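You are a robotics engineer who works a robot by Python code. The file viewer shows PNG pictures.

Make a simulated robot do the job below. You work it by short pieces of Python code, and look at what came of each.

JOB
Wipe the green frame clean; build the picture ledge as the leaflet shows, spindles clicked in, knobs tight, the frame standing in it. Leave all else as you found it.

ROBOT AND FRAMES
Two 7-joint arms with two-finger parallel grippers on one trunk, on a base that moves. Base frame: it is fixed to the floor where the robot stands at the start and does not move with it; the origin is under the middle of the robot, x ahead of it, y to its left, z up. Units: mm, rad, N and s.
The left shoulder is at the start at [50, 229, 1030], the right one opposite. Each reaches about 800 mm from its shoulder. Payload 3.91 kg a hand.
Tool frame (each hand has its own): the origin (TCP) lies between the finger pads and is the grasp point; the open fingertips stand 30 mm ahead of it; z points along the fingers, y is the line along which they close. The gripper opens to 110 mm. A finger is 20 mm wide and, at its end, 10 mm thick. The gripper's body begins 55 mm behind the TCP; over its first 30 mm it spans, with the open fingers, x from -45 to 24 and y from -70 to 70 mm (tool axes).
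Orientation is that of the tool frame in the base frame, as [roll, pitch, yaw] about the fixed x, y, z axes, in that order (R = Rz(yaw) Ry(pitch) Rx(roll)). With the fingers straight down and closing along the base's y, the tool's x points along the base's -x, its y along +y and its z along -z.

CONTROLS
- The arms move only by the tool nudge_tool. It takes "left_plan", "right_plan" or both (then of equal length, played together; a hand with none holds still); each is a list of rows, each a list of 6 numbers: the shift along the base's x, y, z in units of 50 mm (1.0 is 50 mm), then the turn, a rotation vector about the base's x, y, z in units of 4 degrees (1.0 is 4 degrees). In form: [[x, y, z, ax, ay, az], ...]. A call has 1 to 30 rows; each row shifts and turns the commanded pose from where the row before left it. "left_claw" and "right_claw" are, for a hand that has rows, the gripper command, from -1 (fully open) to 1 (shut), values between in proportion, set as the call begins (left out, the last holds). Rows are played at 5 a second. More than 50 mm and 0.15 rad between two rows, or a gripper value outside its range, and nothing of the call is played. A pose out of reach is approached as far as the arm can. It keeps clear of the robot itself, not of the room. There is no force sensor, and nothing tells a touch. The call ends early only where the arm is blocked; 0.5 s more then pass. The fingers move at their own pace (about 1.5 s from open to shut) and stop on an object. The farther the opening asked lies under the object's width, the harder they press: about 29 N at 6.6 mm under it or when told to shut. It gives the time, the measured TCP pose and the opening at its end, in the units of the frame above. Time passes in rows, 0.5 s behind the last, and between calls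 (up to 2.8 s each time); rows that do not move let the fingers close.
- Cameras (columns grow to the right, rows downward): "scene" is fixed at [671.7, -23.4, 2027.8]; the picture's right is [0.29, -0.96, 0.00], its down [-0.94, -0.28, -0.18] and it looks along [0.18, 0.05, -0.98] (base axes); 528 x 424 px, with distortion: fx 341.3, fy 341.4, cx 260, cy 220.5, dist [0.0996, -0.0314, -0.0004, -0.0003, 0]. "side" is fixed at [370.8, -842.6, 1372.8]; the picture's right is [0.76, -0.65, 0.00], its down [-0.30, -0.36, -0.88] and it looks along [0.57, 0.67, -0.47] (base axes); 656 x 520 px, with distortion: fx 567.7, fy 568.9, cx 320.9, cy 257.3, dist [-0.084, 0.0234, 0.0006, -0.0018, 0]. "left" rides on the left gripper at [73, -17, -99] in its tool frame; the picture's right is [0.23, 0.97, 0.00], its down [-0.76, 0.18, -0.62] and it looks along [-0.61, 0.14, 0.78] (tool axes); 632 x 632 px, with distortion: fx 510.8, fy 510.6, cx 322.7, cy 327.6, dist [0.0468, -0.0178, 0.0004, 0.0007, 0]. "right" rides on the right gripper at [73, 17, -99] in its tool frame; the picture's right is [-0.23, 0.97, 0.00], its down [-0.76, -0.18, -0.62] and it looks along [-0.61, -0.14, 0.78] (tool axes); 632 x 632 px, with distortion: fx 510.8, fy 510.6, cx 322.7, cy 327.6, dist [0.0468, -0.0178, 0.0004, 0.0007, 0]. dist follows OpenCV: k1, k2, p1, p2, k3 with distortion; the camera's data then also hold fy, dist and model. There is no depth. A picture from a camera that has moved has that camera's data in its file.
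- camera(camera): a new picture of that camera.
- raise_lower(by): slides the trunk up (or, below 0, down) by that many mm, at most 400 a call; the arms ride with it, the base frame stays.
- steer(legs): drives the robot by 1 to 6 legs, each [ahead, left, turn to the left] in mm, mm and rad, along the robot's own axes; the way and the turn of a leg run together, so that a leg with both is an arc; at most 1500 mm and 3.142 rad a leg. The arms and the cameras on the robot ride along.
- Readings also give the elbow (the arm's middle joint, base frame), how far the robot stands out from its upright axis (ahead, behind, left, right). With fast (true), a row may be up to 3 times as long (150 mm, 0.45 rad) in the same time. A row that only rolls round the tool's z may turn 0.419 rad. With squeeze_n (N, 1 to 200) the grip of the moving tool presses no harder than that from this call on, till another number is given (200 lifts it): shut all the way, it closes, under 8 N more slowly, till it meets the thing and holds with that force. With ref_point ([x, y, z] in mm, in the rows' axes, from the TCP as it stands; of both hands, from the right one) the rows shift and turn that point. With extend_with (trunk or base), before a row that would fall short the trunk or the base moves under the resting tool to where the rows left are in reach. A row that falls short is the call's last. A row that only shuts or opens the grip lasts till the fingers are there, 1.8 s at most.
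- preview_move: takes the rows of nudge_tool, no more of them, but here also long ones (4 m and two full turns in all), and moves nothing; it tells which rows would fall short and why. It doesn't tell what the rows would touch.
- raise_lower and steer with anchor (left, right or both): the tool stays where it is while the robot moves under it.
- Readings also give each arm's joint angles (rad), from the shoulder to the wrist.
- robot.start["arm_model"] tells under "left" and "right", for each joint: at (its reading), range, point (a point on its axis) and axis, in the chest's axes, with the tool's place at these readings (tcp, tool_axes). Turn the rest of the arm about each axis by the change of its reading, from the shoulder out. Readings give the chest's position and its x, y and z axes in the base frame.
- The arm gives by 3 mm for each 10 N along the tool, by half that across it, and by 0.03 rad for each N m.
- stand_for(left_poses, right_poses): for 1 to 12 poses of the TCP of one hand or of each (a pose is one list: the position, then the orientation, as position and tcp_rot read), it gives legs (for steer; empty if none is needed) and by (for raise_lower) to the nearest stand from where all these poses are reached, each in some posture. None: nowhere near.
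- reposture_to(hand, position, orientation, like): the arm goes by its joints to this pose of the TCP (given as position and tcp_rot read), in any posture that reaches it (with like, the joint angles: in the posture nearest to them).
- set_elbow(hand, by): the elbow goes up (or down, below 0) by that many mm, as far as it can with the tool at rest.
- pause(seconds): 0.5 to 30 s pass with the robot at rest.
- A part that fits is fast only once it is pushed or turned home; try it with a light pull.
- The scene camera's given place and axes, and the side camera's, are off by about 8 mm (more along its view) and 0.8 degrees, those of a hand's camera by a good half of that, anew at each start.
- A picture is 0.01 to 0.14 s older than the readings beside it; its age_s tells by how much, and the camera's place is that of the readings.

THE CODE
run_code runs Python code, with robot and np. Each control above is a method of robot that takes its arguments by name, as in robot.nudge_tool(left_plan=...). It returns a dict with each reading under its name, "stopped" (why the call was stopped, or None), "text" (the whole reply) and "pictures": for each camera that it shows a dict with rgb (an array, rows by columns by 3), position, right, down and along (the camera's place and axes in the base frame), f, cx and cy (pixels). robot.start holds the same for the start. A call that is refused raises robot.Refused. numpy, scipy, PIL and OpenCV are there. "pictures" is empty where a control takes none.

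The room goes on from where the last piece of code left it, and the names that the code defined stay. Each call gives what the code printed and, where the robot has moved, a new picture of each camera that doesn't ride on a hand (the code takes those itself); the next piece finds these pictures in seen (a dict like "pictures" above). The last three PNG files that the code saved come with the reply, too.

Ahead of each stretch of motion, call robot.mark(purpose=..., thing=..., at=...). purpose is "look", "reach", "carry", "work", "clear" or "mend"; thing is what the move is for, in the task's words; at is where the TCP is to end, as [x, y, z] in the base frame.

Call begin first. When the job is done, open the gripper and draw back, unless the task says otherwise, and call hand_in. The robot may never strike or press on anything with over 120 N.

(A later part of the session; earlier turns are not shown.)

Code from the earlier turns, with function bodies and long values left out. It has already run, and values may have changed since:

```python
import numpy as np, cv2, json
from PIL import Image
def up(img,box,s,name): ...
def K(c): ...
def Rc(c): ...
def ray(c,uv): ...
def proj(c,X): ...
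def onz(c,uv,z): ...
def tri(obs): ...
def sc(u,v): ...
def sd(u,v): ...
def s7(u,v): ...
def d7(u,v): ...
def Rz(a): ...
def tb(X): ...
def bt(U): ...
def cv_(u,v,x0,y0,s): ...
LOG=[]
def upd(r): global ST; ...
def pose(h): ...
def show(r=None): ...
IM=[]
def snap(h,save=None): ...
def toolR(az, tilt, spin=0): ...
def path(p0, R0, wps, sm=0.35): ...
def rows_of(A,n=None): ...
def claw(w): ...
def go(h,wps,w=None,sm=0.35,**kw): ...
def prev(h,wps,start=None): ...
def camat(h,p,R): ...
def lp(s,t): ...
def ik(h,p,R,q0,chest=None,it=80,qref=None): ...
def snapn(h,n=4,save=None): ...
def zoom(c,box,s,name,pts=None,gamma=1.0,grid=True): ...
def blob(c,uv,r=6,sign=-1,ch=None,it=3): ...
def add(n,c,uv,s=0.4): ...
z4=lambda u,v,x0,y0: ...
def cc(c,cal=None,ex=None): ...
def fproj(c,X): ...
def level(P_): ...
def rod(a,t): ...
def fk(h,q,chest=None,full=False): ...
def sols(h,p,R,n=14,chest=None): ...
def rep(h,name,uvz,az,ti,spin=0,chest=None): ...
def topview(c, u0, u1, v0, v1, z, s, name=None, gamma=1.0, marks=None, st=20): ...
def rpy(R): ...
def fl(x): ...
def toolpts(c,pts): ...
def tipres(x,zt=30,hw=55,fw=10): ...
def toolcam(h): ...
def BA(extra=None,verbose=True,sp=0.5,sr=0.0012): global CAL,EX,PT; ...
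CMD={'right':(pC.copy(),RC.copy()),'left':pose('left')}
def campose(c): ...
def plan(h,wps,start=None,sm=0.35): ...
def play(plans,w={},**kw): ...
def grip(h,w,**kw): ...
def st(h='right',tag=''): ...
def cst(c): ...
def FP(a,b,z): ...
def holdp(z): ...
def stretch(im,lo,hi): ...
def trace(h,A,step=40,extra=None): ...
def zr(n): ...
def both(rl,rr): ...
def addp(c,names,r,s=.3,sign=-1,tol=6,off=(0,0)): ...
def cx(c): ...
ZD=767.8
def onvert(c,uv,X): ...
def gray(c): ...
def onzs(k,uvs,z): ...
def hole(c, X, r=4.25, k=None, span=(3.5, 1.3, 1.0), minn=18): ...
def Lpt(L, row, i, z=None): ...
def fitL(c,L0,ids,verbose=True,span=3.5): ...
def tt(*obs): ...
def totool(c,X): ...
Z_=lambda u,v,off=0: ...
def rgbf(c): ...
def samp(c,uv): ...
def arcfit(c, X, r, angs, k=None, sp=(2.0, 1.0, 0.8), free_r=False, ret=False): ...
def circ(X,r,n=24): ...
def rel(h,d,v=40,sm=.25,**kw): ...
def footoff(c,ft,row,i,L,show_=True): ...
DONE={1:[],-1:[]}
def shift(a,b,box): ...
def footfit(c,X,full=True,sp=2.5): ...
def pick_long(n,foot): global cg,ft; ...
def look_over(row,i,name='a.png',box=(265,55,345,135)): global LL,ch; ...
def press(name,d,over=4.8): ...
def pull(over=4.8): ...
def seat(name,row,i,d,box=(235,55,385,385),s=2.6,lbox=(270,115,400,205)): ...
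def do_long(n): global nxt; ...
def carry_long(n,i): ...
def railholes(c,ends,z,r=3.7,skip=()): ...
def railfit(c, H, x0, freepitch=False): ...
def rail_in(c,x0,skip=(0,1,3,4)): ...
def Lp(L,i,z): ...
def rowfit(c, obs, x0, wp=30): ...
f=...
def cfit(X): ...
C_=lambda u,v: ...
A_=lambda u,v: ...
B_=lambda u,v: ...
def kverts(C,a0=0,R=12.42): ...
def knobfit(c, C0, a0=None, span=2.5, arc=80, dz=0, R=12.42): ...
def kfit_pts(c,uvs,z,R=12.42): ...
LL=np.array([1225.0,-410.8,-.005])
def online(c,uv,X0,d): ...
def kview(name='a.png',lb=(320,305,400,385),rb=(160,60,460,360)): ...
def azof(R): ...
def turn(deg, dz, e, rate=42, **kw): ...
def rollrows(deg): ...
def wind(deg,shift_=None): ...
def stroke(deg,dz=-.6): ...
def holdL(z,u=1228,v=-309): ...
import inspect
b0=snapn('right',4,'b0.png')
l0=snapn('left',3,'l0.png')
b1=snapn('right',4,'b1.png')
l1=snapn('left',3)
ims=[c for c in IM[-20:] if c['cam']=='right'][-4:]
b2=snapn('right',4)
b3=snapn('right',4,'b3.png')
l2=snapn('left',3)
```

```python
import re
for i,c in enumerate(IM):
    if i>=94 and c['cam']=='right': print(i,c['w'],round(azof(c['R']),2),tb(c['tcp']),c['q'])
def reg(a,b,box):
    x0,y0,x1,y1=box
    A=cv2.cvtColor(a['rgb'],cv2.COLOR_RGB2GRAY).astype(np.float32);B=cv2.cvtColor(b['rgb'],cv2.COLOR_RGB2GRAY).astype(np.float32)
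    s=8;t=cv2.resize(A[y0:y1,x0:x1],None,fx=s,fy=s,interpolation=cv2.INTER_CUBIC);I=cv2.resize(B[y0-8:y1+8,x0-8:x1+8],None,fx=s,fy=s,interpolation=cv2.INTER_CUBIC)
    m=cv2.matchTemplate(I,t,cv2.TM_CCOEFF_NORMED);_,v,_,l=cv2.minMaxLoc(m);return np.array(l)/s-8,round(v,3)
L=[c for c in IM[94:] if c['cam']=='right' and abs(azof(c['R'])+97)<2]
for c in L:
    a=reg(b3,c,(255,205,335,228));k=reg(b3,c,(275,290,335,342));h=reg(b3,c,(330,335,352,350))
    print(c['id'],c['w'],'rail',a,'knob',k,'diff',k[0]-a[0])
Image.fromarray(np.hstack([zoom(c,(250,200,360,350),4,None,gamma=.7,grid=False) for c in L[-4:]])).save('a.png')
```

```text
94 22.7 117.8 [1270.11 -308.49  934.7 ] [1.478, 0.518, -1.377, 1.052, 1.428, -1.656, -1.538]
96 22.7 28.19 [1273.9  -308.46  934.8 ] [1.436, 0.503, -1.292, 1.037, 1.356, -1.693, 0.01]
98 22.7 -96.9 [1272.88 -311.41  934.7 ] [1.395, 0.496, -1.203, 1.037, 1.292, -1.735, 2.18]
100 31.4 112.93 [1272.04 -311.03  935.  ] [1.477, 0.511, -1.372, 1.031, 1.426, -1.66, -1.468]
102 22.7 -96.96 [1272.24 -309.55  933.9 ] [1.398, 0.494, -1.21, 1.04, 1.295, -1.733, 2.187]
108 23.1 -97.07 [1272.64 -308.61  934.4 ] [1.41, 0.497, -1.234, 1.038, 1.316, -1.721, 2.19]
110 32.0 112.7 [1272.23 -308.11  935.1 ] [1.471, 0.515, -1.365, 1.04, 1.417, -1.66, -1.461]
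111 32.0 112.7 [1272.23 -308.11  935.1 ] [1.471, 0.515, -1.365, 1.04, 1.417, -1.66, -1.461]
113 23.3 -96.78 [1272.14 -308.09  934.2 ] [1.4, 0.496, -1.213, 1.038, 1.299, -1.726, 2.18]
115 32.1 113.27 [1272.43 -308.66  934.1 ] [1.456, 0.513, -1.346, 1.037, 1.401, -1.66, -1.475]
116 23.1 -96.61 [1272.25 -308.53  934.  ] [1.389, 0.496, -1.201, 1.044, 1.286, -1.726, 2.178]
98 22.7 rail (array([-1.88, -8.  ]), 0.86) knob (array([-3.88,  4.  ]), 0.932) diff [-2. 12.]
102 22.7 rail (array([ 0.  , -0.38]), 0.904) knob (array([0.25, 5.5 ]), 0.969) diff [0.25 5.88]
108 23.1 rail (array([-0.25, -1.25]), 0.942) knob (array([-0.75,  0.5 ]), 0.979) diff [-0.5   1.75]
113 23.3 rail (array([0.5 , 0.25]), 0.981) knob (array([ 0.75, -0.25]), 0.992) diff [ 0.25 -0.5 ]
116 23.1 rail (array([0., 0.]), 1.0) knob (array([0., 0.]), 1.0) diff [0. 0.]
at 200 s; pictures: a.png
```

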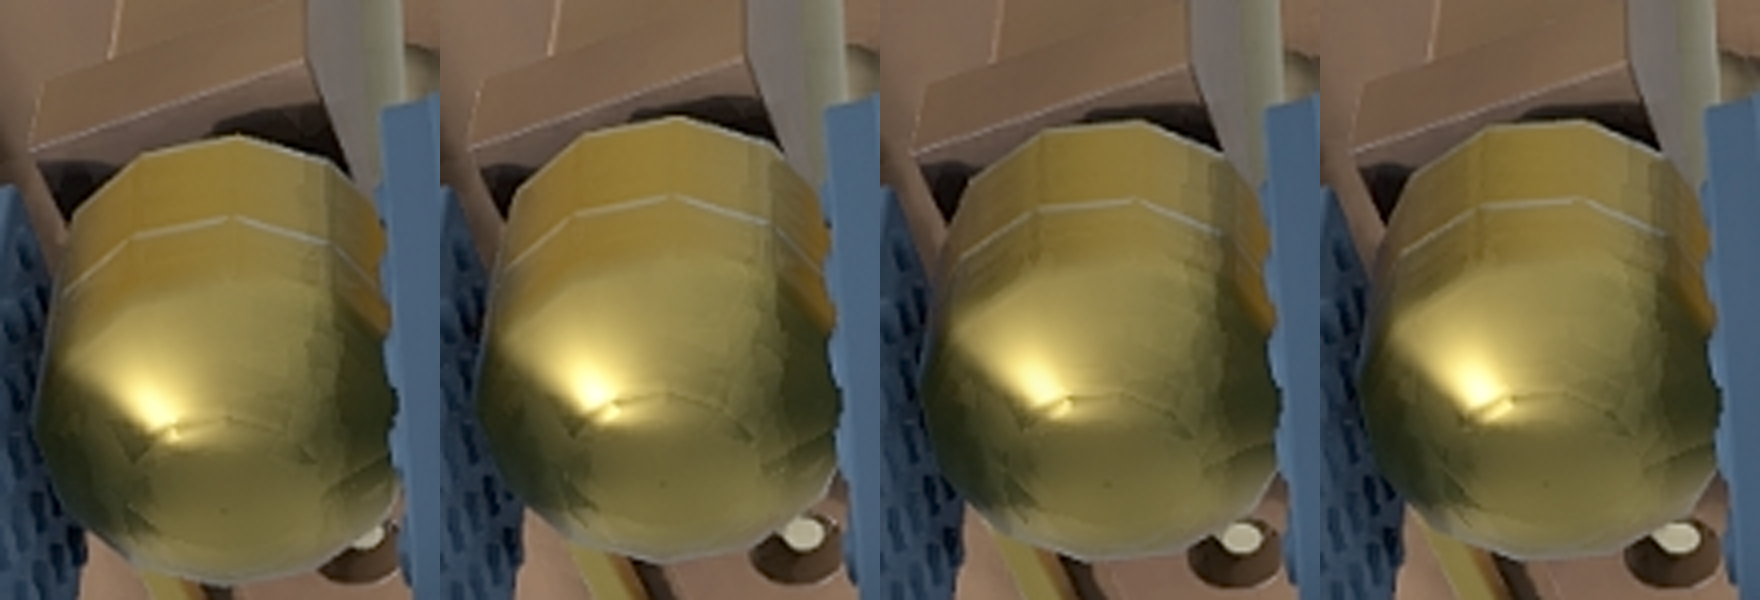

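```python
s=snapn('side',4);sc=snapn('scene',4)
K=[(913,-591),(915,-639),(914,-681)]
zoom(s,(370,280,560,420),5,'a.png',pts=fproj(cc(s),np.array([bt([*k,770]) for k in K])))
zoom(sc,(350,150,440,250),8,'b.png',pts=fproj(cc(sc),np.array([bt([*k,770]) for k in K])))
print(LL,DONE)
```

```text
[1225.   -410.8    -0.01] {1: [0, 1, 2, 3, 4, 5], -1: []}
at 200 s; pictures: a.png, b.png
```

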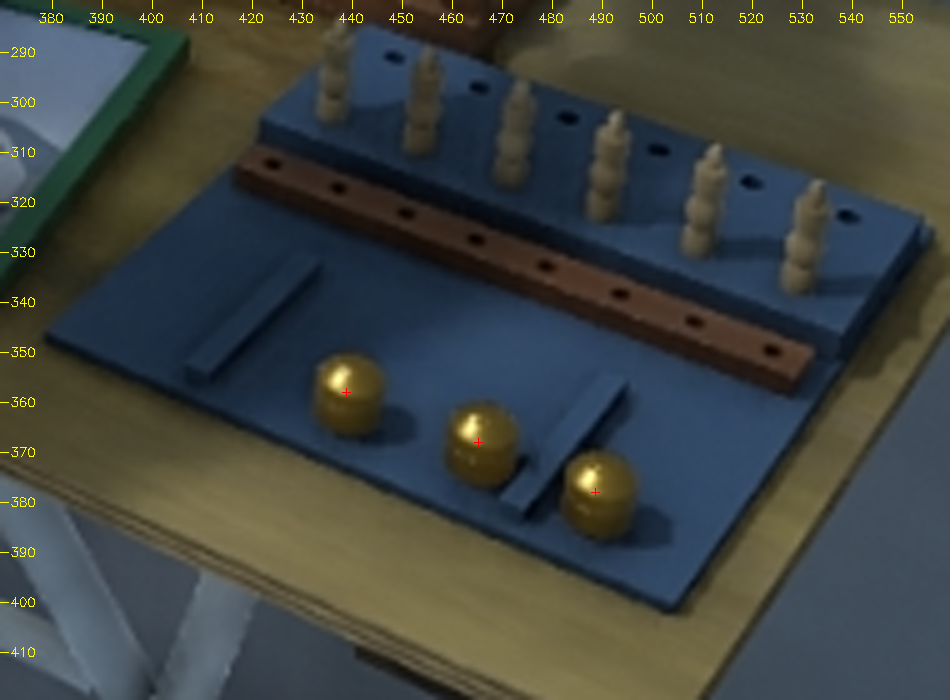

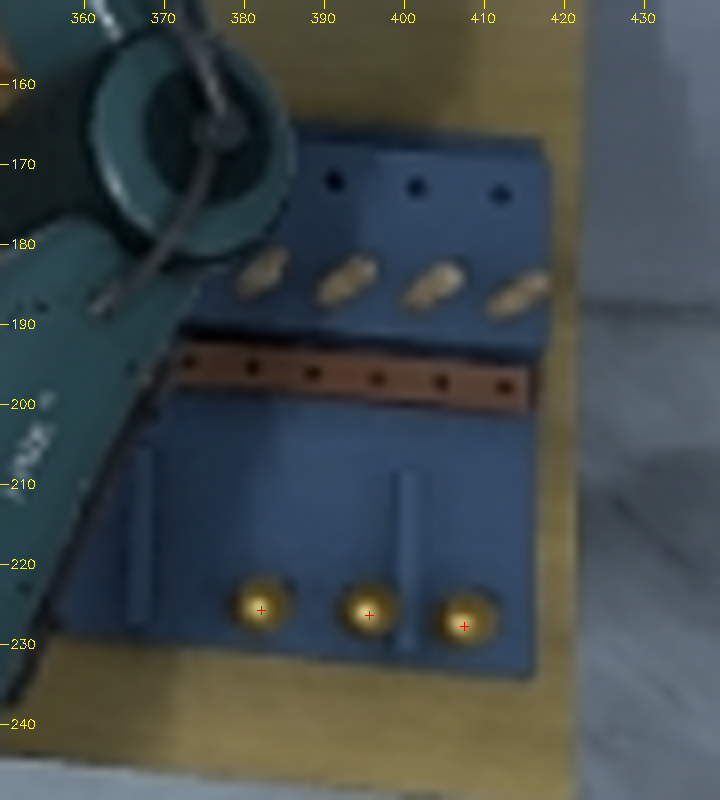

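```python
p=tb(CMD['right'][0]);R0_=CMD['right'][1]
w=[(bt([p[0],p[1],p[2]+1]),None,2.5),(bt([p[0],p[1],970]),None,110),(bt([1190,-380,968]),toolR(-78,0),230,42),(bt([935,-575,865]),toolR(-8,0),240,42),(bt([912.5,-591,822]),toolR(0,0),120,42)]
A=plan('right',w,sm=.3);rows=rows_of(A);print(len(rows))
print(robot.preview_move(right_plan=rows)['text'][:600])
```

```text
18
every row is in reach
at 200 s; pictures: scene, side
```

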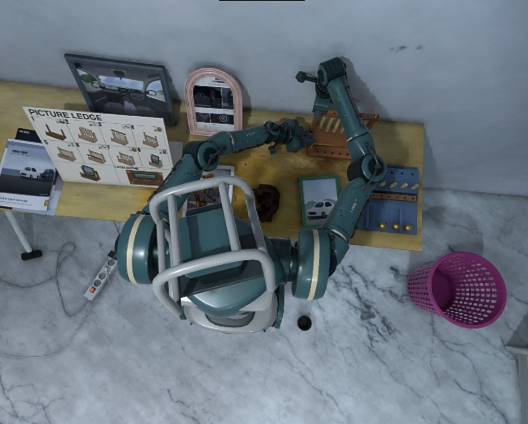

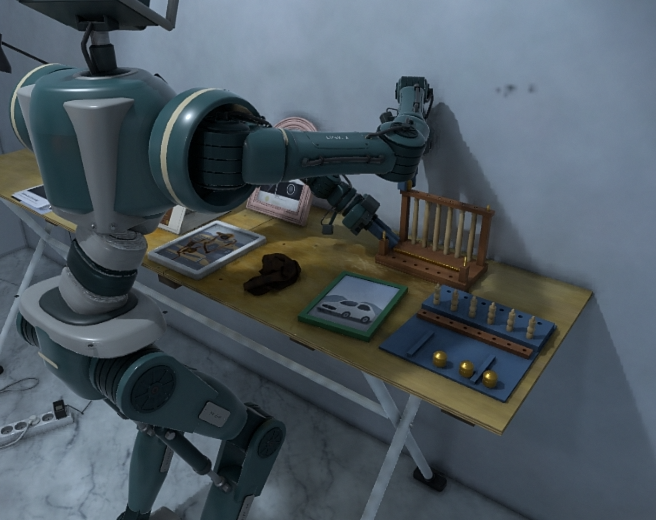

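```python
robot.mark(purpose='reach',thing='knob 2 (back right)',at=fl(bt([912.5,-591,790])))
r=play({'right':zr(1)+rows},{'right':33});st();st('left')
h2=snapn('right',4,'b.png');cst(h2)
C,a,s_=knobfit(h2,bt([913,-591,758.8]),span=4,R=11.8);print(tb(C),a,s_)
uv=fproj(cc(h2),kverts(C,a,11.8));m=uv.mean(0)
zoom(h2,(m[0]-70,m[1]-60,m[0]+70,m[1]+90),6,'a.png',pts=uv,gamma=.8)
```

```text
t 204.1 right cmd [ 912.5 -591.   822. ] read-cmd [ 1.82  0.11 -0.  ] rot [-1.6 -3.  -1. ] w 33.0 q [ 0.92  1.9  -1.48  2.    1.54 -1.    0.12] chest z 1121.4
 t 204.1 left cmd [1222.46 -291.94  791.34] read-cmd [1.46 0.49 6.16] rot [-9.2  2.4  0.6] w 14.1 q [ 1.46 -0.35 -2.5   0.72  0.54  0.3   1.5 ] chest z 1121.4
   view 120 cam-cmd [-0.33 -1.19 -0.4 ] rot [-2.8 -3.4 -2.1]
[ 915.59 -591.57  758.8 ] 2.1187059105205774 20.545780181884766
at 204 s; pictures: scene, side, b.png, a.png
```

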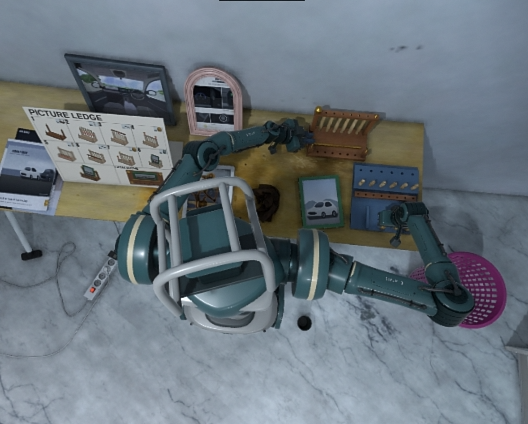

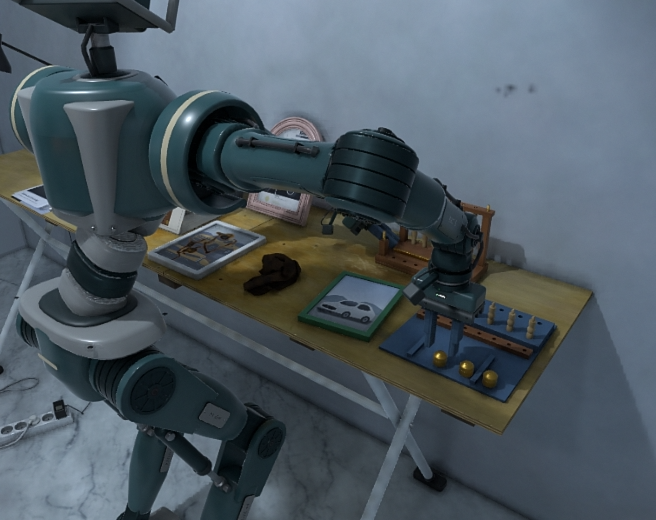

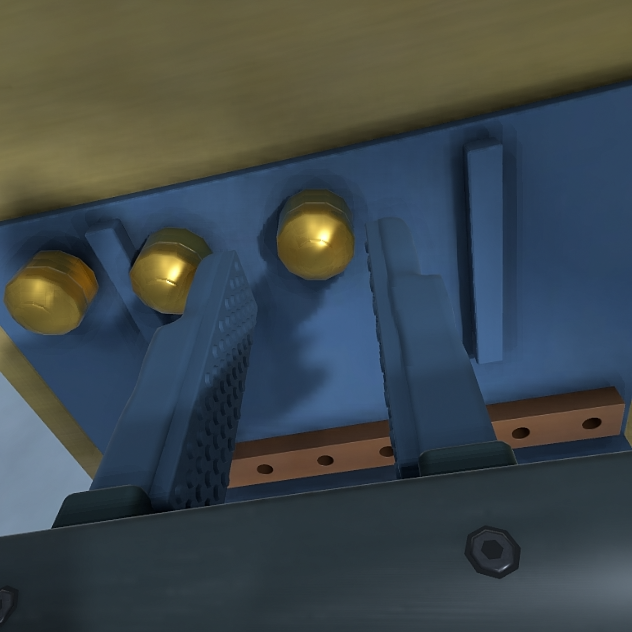

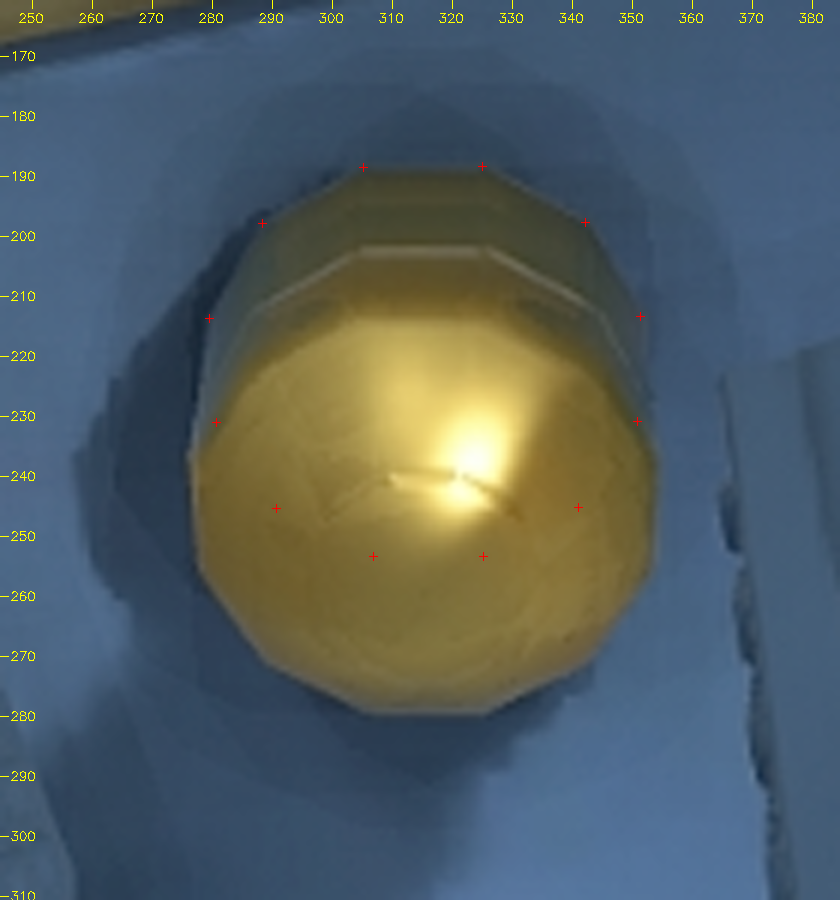

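```python
g=bt([915.8,-590.6,789.6])
robot.mark(purpose='reach',thing='knob 2 (back right)',at=fl(g))
go('right',[(bt([915.8,-590.6,808]),toolR(14,0),60,40),(g,toolR(17,0),55,40)],sm=.25);st()
grip('right',0);st()
g2=snapn('right',4,'b.png');cst(g2)
C,a,s_=knobfit(g2,bt([915.6,-591.6,758.8]),span=2.5,arc=55,R=11.8);print(tb(C),a,s_,'tool',totool(g2,C))
uv=fproj(cc(g2),kverts(C,a,11.8));m=uv.mean(0)
zoom(g2,(m[0]-70,m[1]-60,m[0]+70,m[1]+90),6,'a.png',pts=uv,gamma=.8)
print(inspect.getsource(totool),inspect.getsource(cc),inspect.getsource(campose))
```

```text
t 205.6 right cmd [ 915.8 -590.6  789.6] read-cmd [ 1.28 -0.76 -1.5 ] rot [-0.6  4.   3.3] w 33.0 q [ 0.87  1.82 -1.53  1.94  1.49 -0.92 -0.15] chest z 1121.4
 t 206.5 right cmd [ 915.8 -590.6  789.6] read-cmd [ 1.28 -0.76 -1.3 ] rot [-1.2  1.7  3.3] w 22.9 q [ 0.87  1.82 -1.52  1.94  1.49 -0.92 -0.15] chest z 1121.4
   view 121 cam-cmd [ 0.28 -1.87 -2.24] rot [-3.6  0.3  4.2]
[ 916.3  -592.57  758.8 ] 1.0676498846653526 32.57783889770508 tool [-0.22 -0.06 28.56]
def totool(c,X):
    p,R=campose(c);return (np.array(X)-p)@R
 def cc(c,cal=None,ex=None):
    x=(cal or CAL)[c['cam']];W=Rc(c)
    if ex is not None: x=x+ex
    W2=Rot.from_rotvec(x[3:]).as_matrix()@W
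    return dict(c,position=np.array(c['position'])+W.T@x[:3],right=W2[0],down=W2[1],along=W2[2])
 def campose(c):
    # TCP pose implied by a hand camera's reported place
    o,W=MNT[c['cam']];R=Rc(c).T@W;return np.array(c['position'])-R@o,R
at 207 s; pictures: scene, side, b.png, a.png
```

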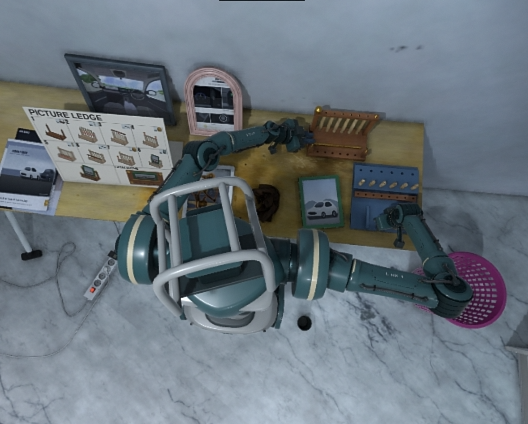

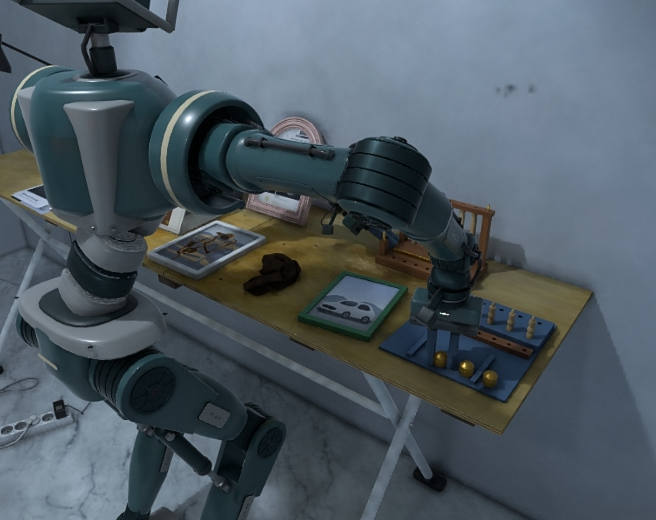

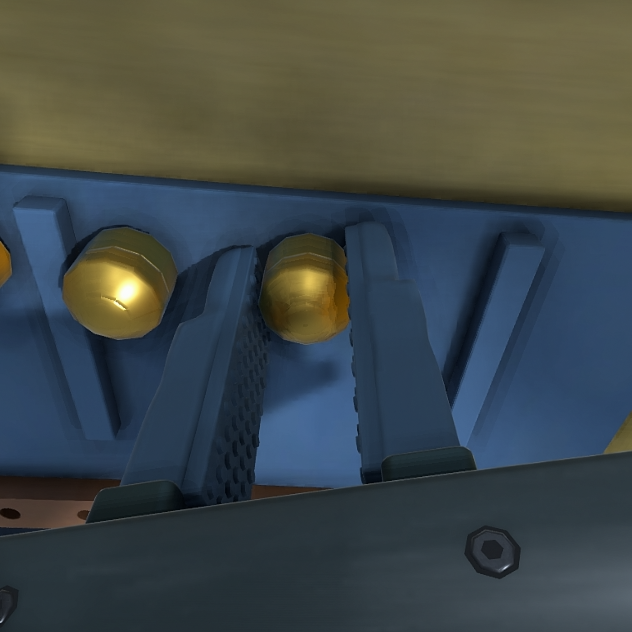

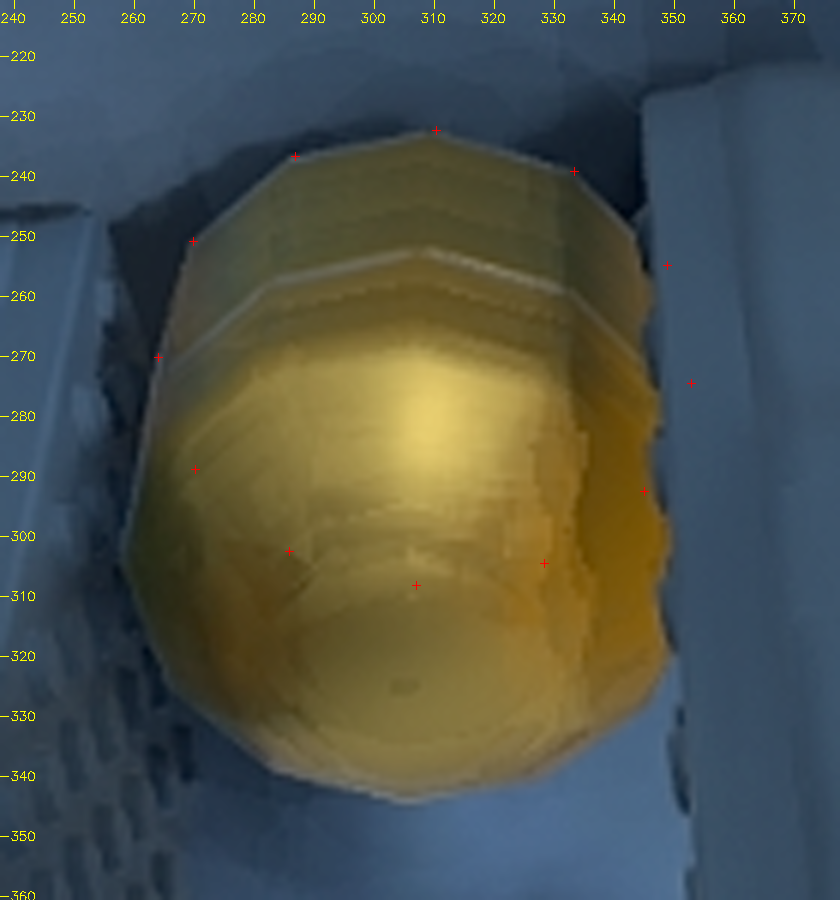

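```python
ek=totool(g2,C)
S=tb(Lpt(LL,1,6));print(S)
Rk=toolR(116,0);t=bt([S[0],S[1],955])-Rk[:,0]*9
p=tb(CMD['right'][0])
w=[(bt([p[0],p[1],815]),None,80),(bt([960,-580,890]),toolR(40,0),200,42),(bt([1215,-512,975]),toolR(105,0),230,42),(t+[0,0,10],Rk,130,42),(t,None,50)]
A=plan('right',w,sm=.3);rows=rows_of(A);print(len(rows),robot.preview_move(right_plan=rows)['text'][:600])
trace('right',A,60)
```

```text
[1269.5  -511.02  767.8 ]
17 every row is in reach
[ 916. -591.  790.] [ 0.87  1.83 -1.52  1.95  1.5  -0.93 -0.15] 0.0 elb [ 677. -605. 1161.] wr [ 916. -591.  980.] cam [ 825. -618.  898.]
[ 927. -588.  833.] [ 0.92  1.88 -1.42  1.99  1.55 -1.06 -0.27] 0.0 elb [ 664. -602. 1170.] wr [ 927. -588. 1023.] cam [ 839. -625.  941.]
[ 990. -572.  900.] [ 1.01  1.74 -1.18  1.92  1.6  -1.38 -0.64] 0.0 elb [ 697. -609. 1147.] wr [ 990. -572. 1090.] cam [ 927. -642. 1008.]
[1089. -546.  933.] [ 1.09  1.38 -1.01  1.66  1.49 -1.67 -1.02] 0.0 elb [ 795. -602. 1096.] wr [1089. -546. 1123.] cam [1061. -636. 1041.]
[1188. -519.  966.] [ 1.29  1.01 -1.    1.27  1.33 -1.84 -1.53] 0.0 elb [ 898. -554. 1082.] wr [1188. -519. 1156.] cam [1201. -613. 1074.]
[1262. -504.  963.] [ 1.43  0.72 -1.08  0.81  1.21 -1.78 -1.99] 0.1 elb [ 967. -491. 1097.] wr [1262. -503. 1153.] cam [1303. -589. 1071.]
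[1266. -503.  955.] [ 1.42  0.7  -1.08  0.78  1.21 -1.76 -2.01] 0.0 elb [ 969. -488. 1095.] wr [1266. -503. 1145.] cam [1307. -588. 1063.]
at 207 s; pictures: scene, side
```

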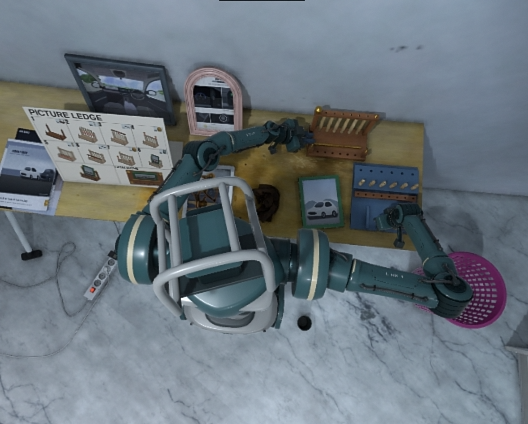

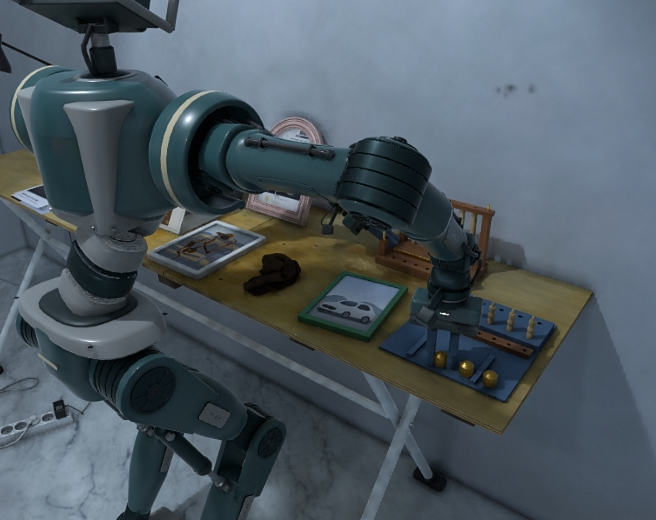

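```python
robot.mark(purpose='carry',thing='knob 2 (back right)',at=fl(bt([S[0],S[1],937])))
r=play({'right':rows});st();st('left')
v2=snapn('right',4,'b.png');cst(v2)
pk,Rq=campose(v2);Ck=pk+Rq@ek
uv=np.vstack([fproj(cc(v2),[bt([S[0],S[1],910]),bt([S[0],S[1],898.5])]),fproj(cc(v2),circ(Ck,11.8,12))])
zoom(v2,(240,150,380,300),6,'a.png',pts=uv,gamma=.8)
```

```text
t 210.3 right cmd [1265.55 -502.93  955.  ] read-cmd [ 0.41 -0.78 -1.1 ] rot [-1.6  1.  -1.6] w 22.9 q [ 1.44  0.71 -1.15  0.78  1.26 -1.74 -2.01] chest z 1124.4
 t 210.3 left cmd [1222.46 -291.94  791.34] read-cmd [1.55 0.47 6.06] rot [-9.7  4.1 -1.8] w 14.0 q [ 1.44 -0.34 -2.46  0.71  0.46  0.29  1.55] chest z 1124.4
   view 122 cam-cmd [ 0.53 -1.05 -1.31] rot [-1.4 -0.5 -0.9]
at 210 s; pictures: scene, side, b.png, a.png
```

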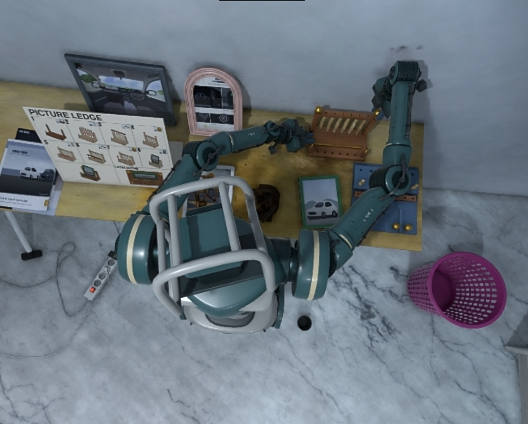

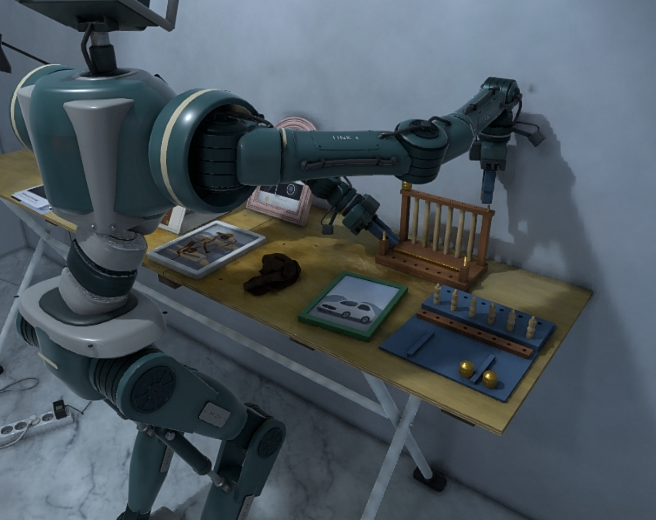

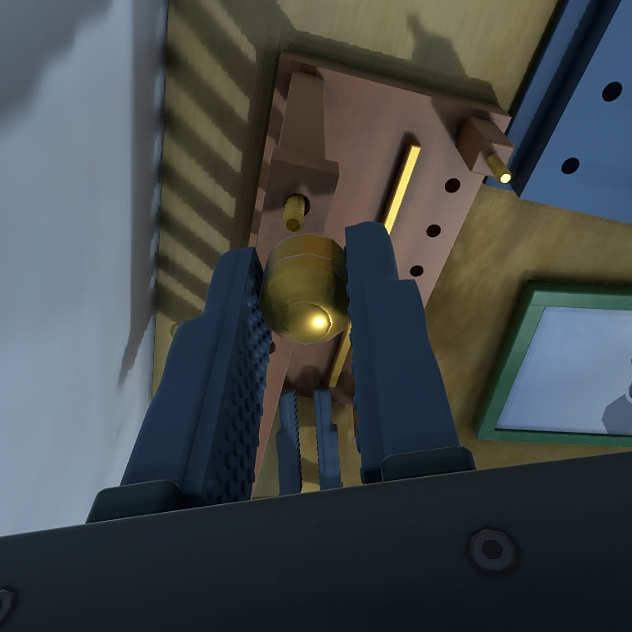

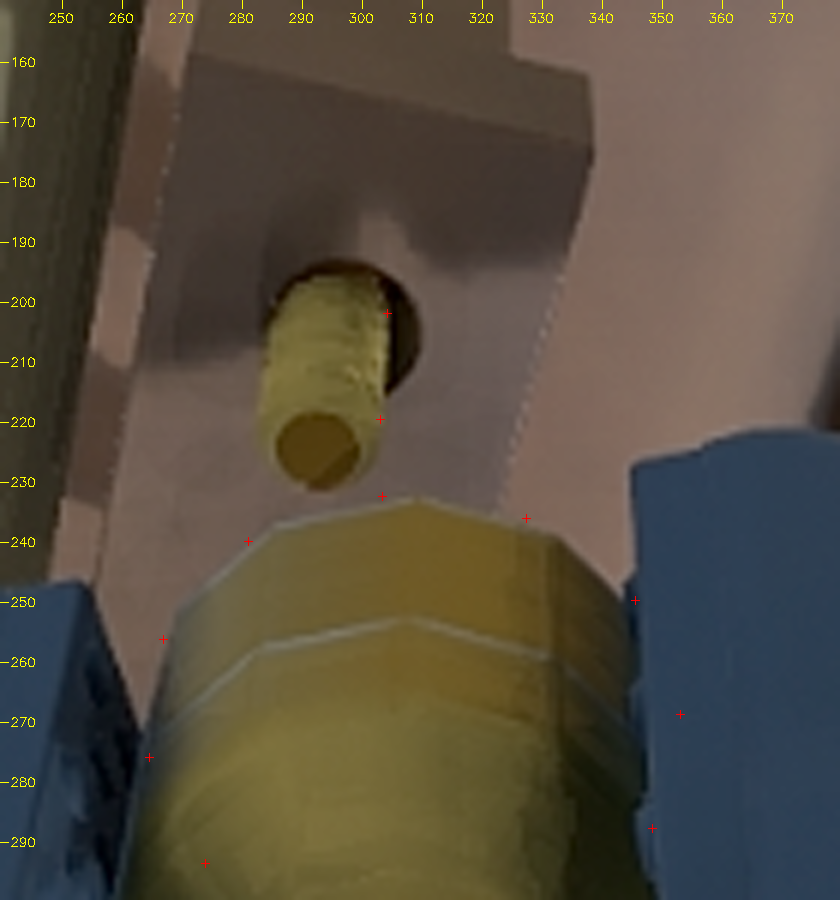

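```python
k=cc(v2)
for z in (909,910,911,912): print(z,tb(onz(k,(292.7,224.8),z)))
f=arcfit(v2,onz(k,(292.7,224.8),910),1.95,np.linspace(-180,170,36),free_r=True,sp=(.7,.6,.5));print(tb(f[0]),f[1:])
fh=arcfit(v2,onz(k,(297,205),898.5),3.75,np.linspace(-50,110,30),sp=(1,.6,.5));print('rail hole',tb(fh[0]),fh[1:])
print('base',tb(onz(k,(294.2,206),898.5)))
print('knob',tb(Ck));C_,a_,s_=knobfit(v2,Ck,span=1,arc=55,R=11.8);print(tb(C_),totool(v2,C_))
print('front stud',tb(onz(k,(505.5,178),825.6)))
for i,uv in ((5,(452.5,185)),(4,(433.5,231)),(3,(417,271))):
    h=hole(v2,onz(k,uv,ZD));print(i,tb(h[0]),h[1:],tb(Lpt(LL,-1,i)))
```

```text
Traceback (most recent call last):
  File "code94", line 2, in <module>
    for z in (909,910,911,912): print(z,tb(onz(k,(292.7,224.8),z)))
                                           ~~~^^^^^^^^^^^^^^^^^^^
  File "code2", line 18, in onz
    o,d=ray(c,uv); return o+d*(z-o[2])/d[2]
        ~~~^^^^^^
  File "code2", line 10, in ray
    p=cv2.undistortPoints(np.array([[uv]],float),K(c),np.array(c['dist'],float))[0,0]
                                                 ~^^^
TypeError: 'list' object is not callable
at 210 s; pictures: none, as the robot has not moved
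```

```python
def K(c): return np.array([[c['f'],0,c['cx']],[0,c['fy'],c['cy']],[0,0,1.]])
import types,dis,builtins
used=set()
def walk(co):
    for i in dis.get_instructions(co):
        if i.opname=='LOAD_GLOBAL': used.add(i.argval)
    for c_ in co.co_consts:
        if isinstance(c_,types.CodeType): walk(c_)
for n_,f_ in list(globals().items()):
    if isinstance(f_,types.FunctionType) and f_.__globals__ is globals(): walk(f_.__code__)
print(sorted((n_,type(globals().get(n_)).__name__) for n_ in used if not hasattr(builtins,n_) and not isinstance(globals().get(n_),(types.FunctionType,types.ModuleType))))
k=cc(v2)
for z in (909,910,911,912): print(z,tb(onz(k,(292.7,224.8),z)))
f=arcfit(v2,onz(k,(292.7,224.8),910),1.95,np.linspace(-180,170,36),free_r=True,sp=(.7,.6,.5));print(tb(f[0]),f[1:])
fh=arcfit(v2,onz(k,(297,205),898.5),3.75,np.linspace(-50,110,30),sp=(1,.6,.5));print('rail hole',tb(fh[0]),fh[1:])
print('base',tb(onz(k,(294.2,206),898.5)))
print('knob',tb(Ck));C_,a_,s_=knobfit(v2,Ck,span=1,arc=55,R=11.8);print(tb(C_),totool(v2,C_))
print('front stud',tb(onz(k,(505.5,178),825.6)))
for i,uv in ((5,(452.5,185)),(4,(433.5,231)),(3,(417,271))):
    h=hole(v2,onz(k,uv,ZD));print(i,tb(h[0]),h[1:],tb(Lpt(LL,-1,i)))
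```

```text
[('AM', 'dict'), ('AX', 'dict'), ('CAL', 'dict'), ('CMD', 'dict'), ('DONE', 'dict'), ('EX', 'dict'), ('FC', 'ndarray'), ('IM', 'list'), ('LL', 'ndarray'), ('LOG', 'list'), ('MNT', 'dict'), ('OBS', 'list'), ('PITCH', 'float'), ('PP', 'dict'), ('PT', 'dict'), ('RF', 'float'), ('RH', 'ndarray'), ('RH2', 'ndarray'), ('Rot', 'type'), ('ST', 'dict'), ('T', 'ndarray'), ('TH', 'float'), ('TOBS', 'list'), ('ZD', 'float'), ('c2', 'dict'), ('cL', 'dict'), ('cg', 'dict'), ('ch', 'dict'), ('cl', 'dict'), ('cr', 'dict'), ('defaultdict', 'type'), ('fa', 'ndarray'), ('fb', 'ndarray'), ('ft', 'ndarray'), ('leaf', 'ndarray'), ('nxt', 'ndarray'), ('rng', 'Generator'), ('robot', 'Robot'), ('side', 'ndarray'), ('tipuv', 'dict'), ('used', 'set')]
909 [1271.9  -508.24  909.  ]
910 [1271.96 -508.75  910.  ]
911 [1272.01 -509.26  911.  ]
912 [1272.06 -509.77  912.  ]
[1272.03 -508.8   910.  ] (np.float64(1.9605959758850997), 0.0361261920126591, 36)
rail hole [1271.19 -508.86  898.5 ] (np.float64(3.7500119697824896), 0.09646278709212397, 30)
base [1272.08 -509.04  898.5 ]
knob [1266.06 -503.8   925.13]
[1265.97 -503.46  925.13] [-0.57 -0.13 28.56]
front stud [1181.88 -508.03  825.6 ]
5 [1182.79 -479.83  767.8 ] (np.float64(4.194150085527879), 0.0456530853696715, 40) [1179.64 -482.    767.8 ]
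4 [1183.08 -451.34  767.8 ] (np.float64(4.144324186813845), 0.0601772944710981, 40) [1179.79 -453.43  767.8 ]
3 [1183.49 -422.83  767.8 ] (np.float64(4.124879165744419), 0.07428785492848178, 40) [1179.93 -424.86  767.8 ]
at 210 s; pictures: none, as the robot has not moved
```

```python
p=CMD['right'][0];d=np.array([6.1,-5.3,0])
robot.mark(purpose='carry',thing='knob 2 (back right)',at=fl(p+bt(d+[0,0,-19.5])))
go('right',[(p+bt(d+[0,0,-5]),None,20),(p+bt(d+[0,0,-19.5]),None,16)],sm=.2);st()
v3=snapn('right',4,'b.png');cst(v3)
pk,Rq=campose(v3);Ck=pk+Rq@ek;print('knob',tb(Ck));C_,a_,s_=knobfit(v3,Ck,span=1,arc=55,R=11.8);print(tb(C_),totool(v3,C_))
zoom(v3,(240,170,380,320),6,'a.png',gamma=.8)
Xs=bt([1272.05,-508.85,Ck[2]]);print('stud in tool',totool(v3,Xs))
```

```text
t 212.3 right cmd [1271.65 -508.23  935.5 ] read-cmd [-0.61  1.93  8.9 ] rot [ 0.2 -5.   2.4] w 22.9 q [ 1.44  0.68 -1.15  0.7   1.25 -1.7  -2.05] chest z 1123.8
   view 123 cam-cmd [0.82 0.44 7.88] rot [ 2.6 -6.7  0.5]
knob [1272.62 -507.5   914.82]
[1272.63 -507.44  914.82] [-0.27 -0.09 28.56]
stud in tool [ 0.74  1.05 28.55]
at 212 s; pictures: scene, side, b.png, a.png
```

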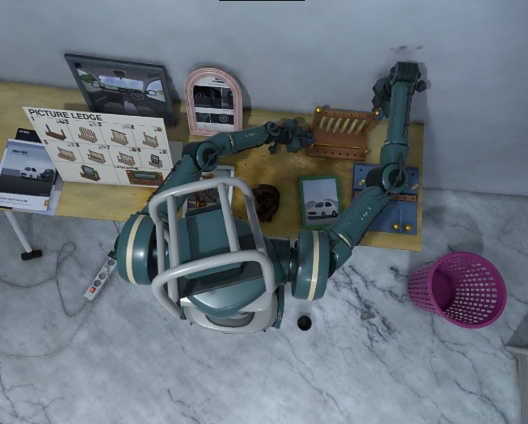

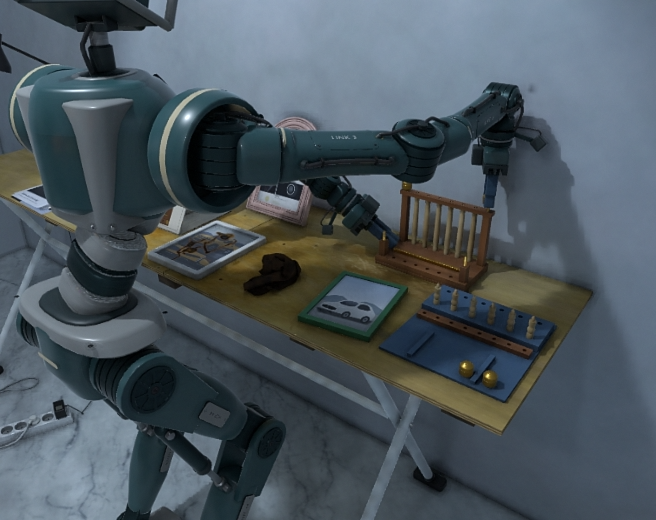

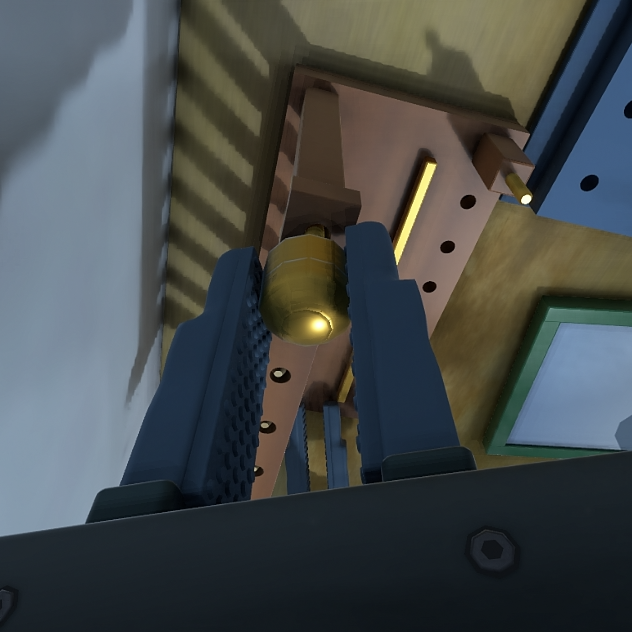

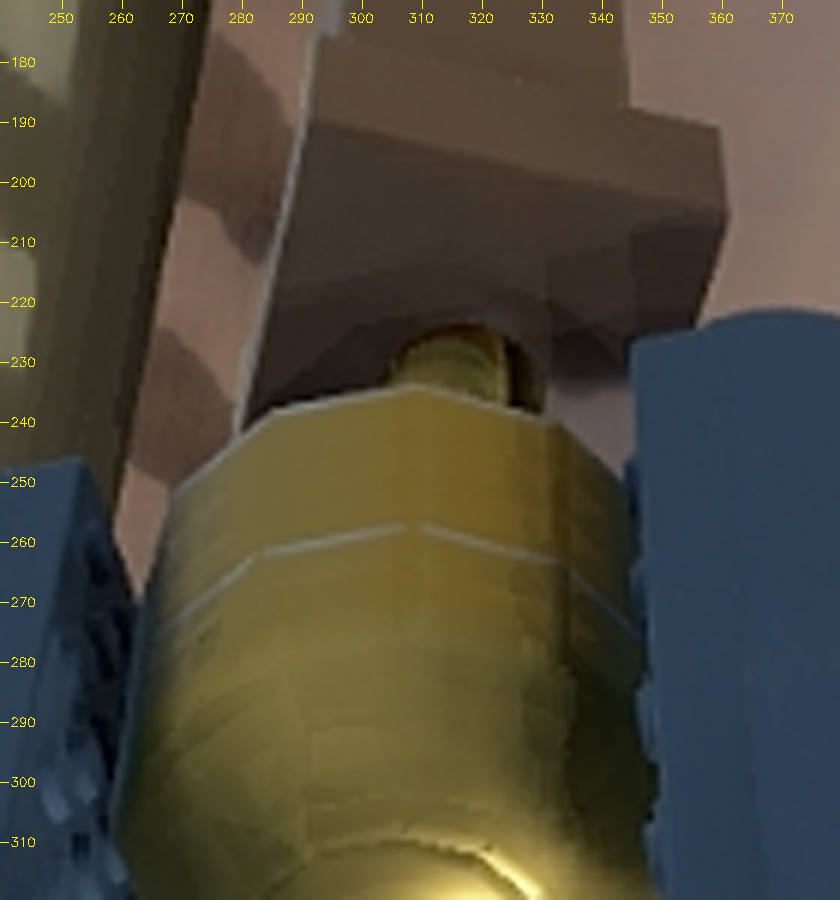

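```python
Image.fromarray(np.hstack([zoom(c,(250,215,360,355),5.5,None,gamma=.6) for c in (g2,v2,v3)])).save('a.png')
k=cc(v3)
fh3=arcfit(v3,onz(k,(317,236),898.5),3.75,np.linspace(-55,60,30),sp=(1,.6,.5));print('rail hole',tb(fh3[0]),fh3[1:])
for i,uv in ((5,(468,202)),(4,(447.5,247)),(3,(429.5,287))):
    h=hole(v3,onz(k,uv,ZD));print(i,tb(h[0]),h[1:])
print('front stud',tb(onz(k,(526,199),825.6)))
print('corners v2',tb(onzs(cc(v2),[(272,158.5),(338.7,174.5)],898.5)),'v3',tb(onzs(k,[(292,189),(361,205.5)],898.5)))
```

```text
rail hole [1271.54 -509.11  898.5 ] (np.float64(3.749989652607642), 0.11939326776216364, 30)
5 [1182.28 -479.97  767.8 ] (np.float64(4.1815994863815185), 0.050444671327597224, 40)
4 [1182.59 -451.39  767.8 ] (np.float64(4.155385402458119), 0.059420108033326535, 40)
3 [1182.96 -422.81  767.8 ] (np.float64(4.140289419431779), 0.056554858349362025, 40)
front stud [1181.45 -508.31  825.6 ]
corners v2 [[1280.83 -521.6   898.5 ]
 [1261.5  -521.34  898.5 ]] v3 [[1280.76 -522.14  898.5 ]
 [1261.3  -521.8   898.5 ]]
at 212 s; pictures: a.png
```

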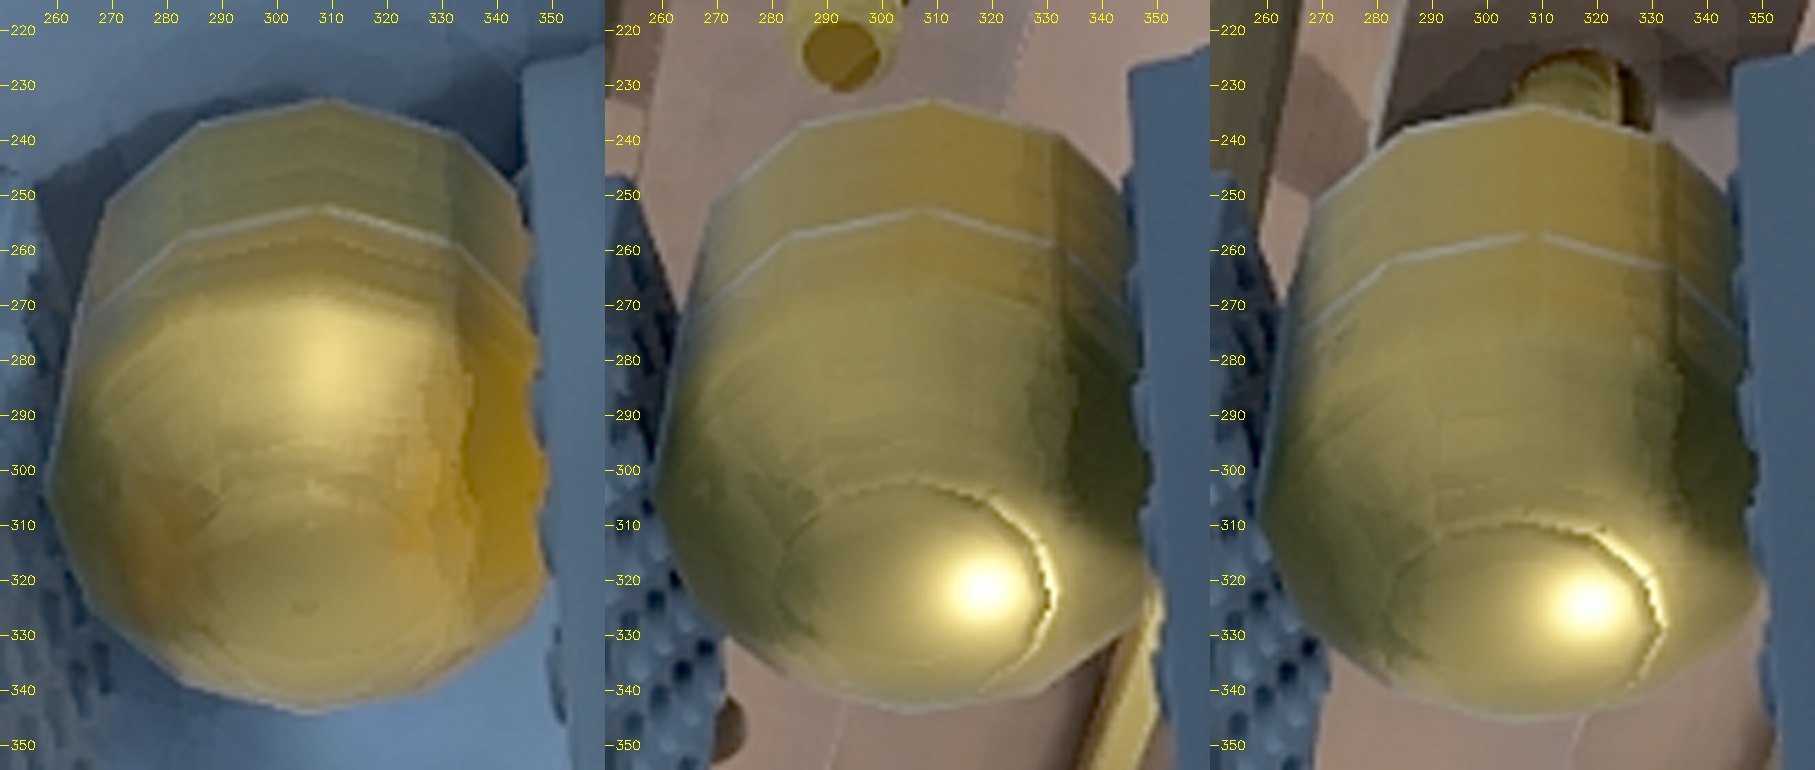

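```python
p=CMD['right'][0]
robot.mark(purpose='mend',thing='knob 2 (back right)',at=fl(p+bt([-.9,-1.3,0])))
go('right',[(p+bt([-.5,-.7,7.5]),None,22),(p+bt([-.9,-1.3,7.5]),None,3),(p+bt([-.9,-1.3,2.5]),None,10)],sm=.2);st()
v4=snapn('right',4,'b.png');cst(v4)
Image.fromarray(np.hstack([zoom(c,(250,180,370,355),5,None,gamma=.6) for c in (v3,v4)])).save('a.png')
pk,Rq=campose(v4);print('knob',tb(pk+Rq@ek))
```

```text
t 213.9 right cmd [1270.75 -509.53  938.  ] read-cmd [-1.28  0.08 -1.  ] rot [ 1.2 -0.1  0.4] w 22.9 q [ 1.42  0.69 -1.15  0.71  1.25 -1.69 -2.05] chest z 1124.5
   view 124 cam-cmd [ 1.07  0.27 -1.11] rot [ 0.4 -2.2 -0.4]
knob [1271.85 -509.03  908.33]
at 214 s; pictures: scene, side, b.png, a.png
```

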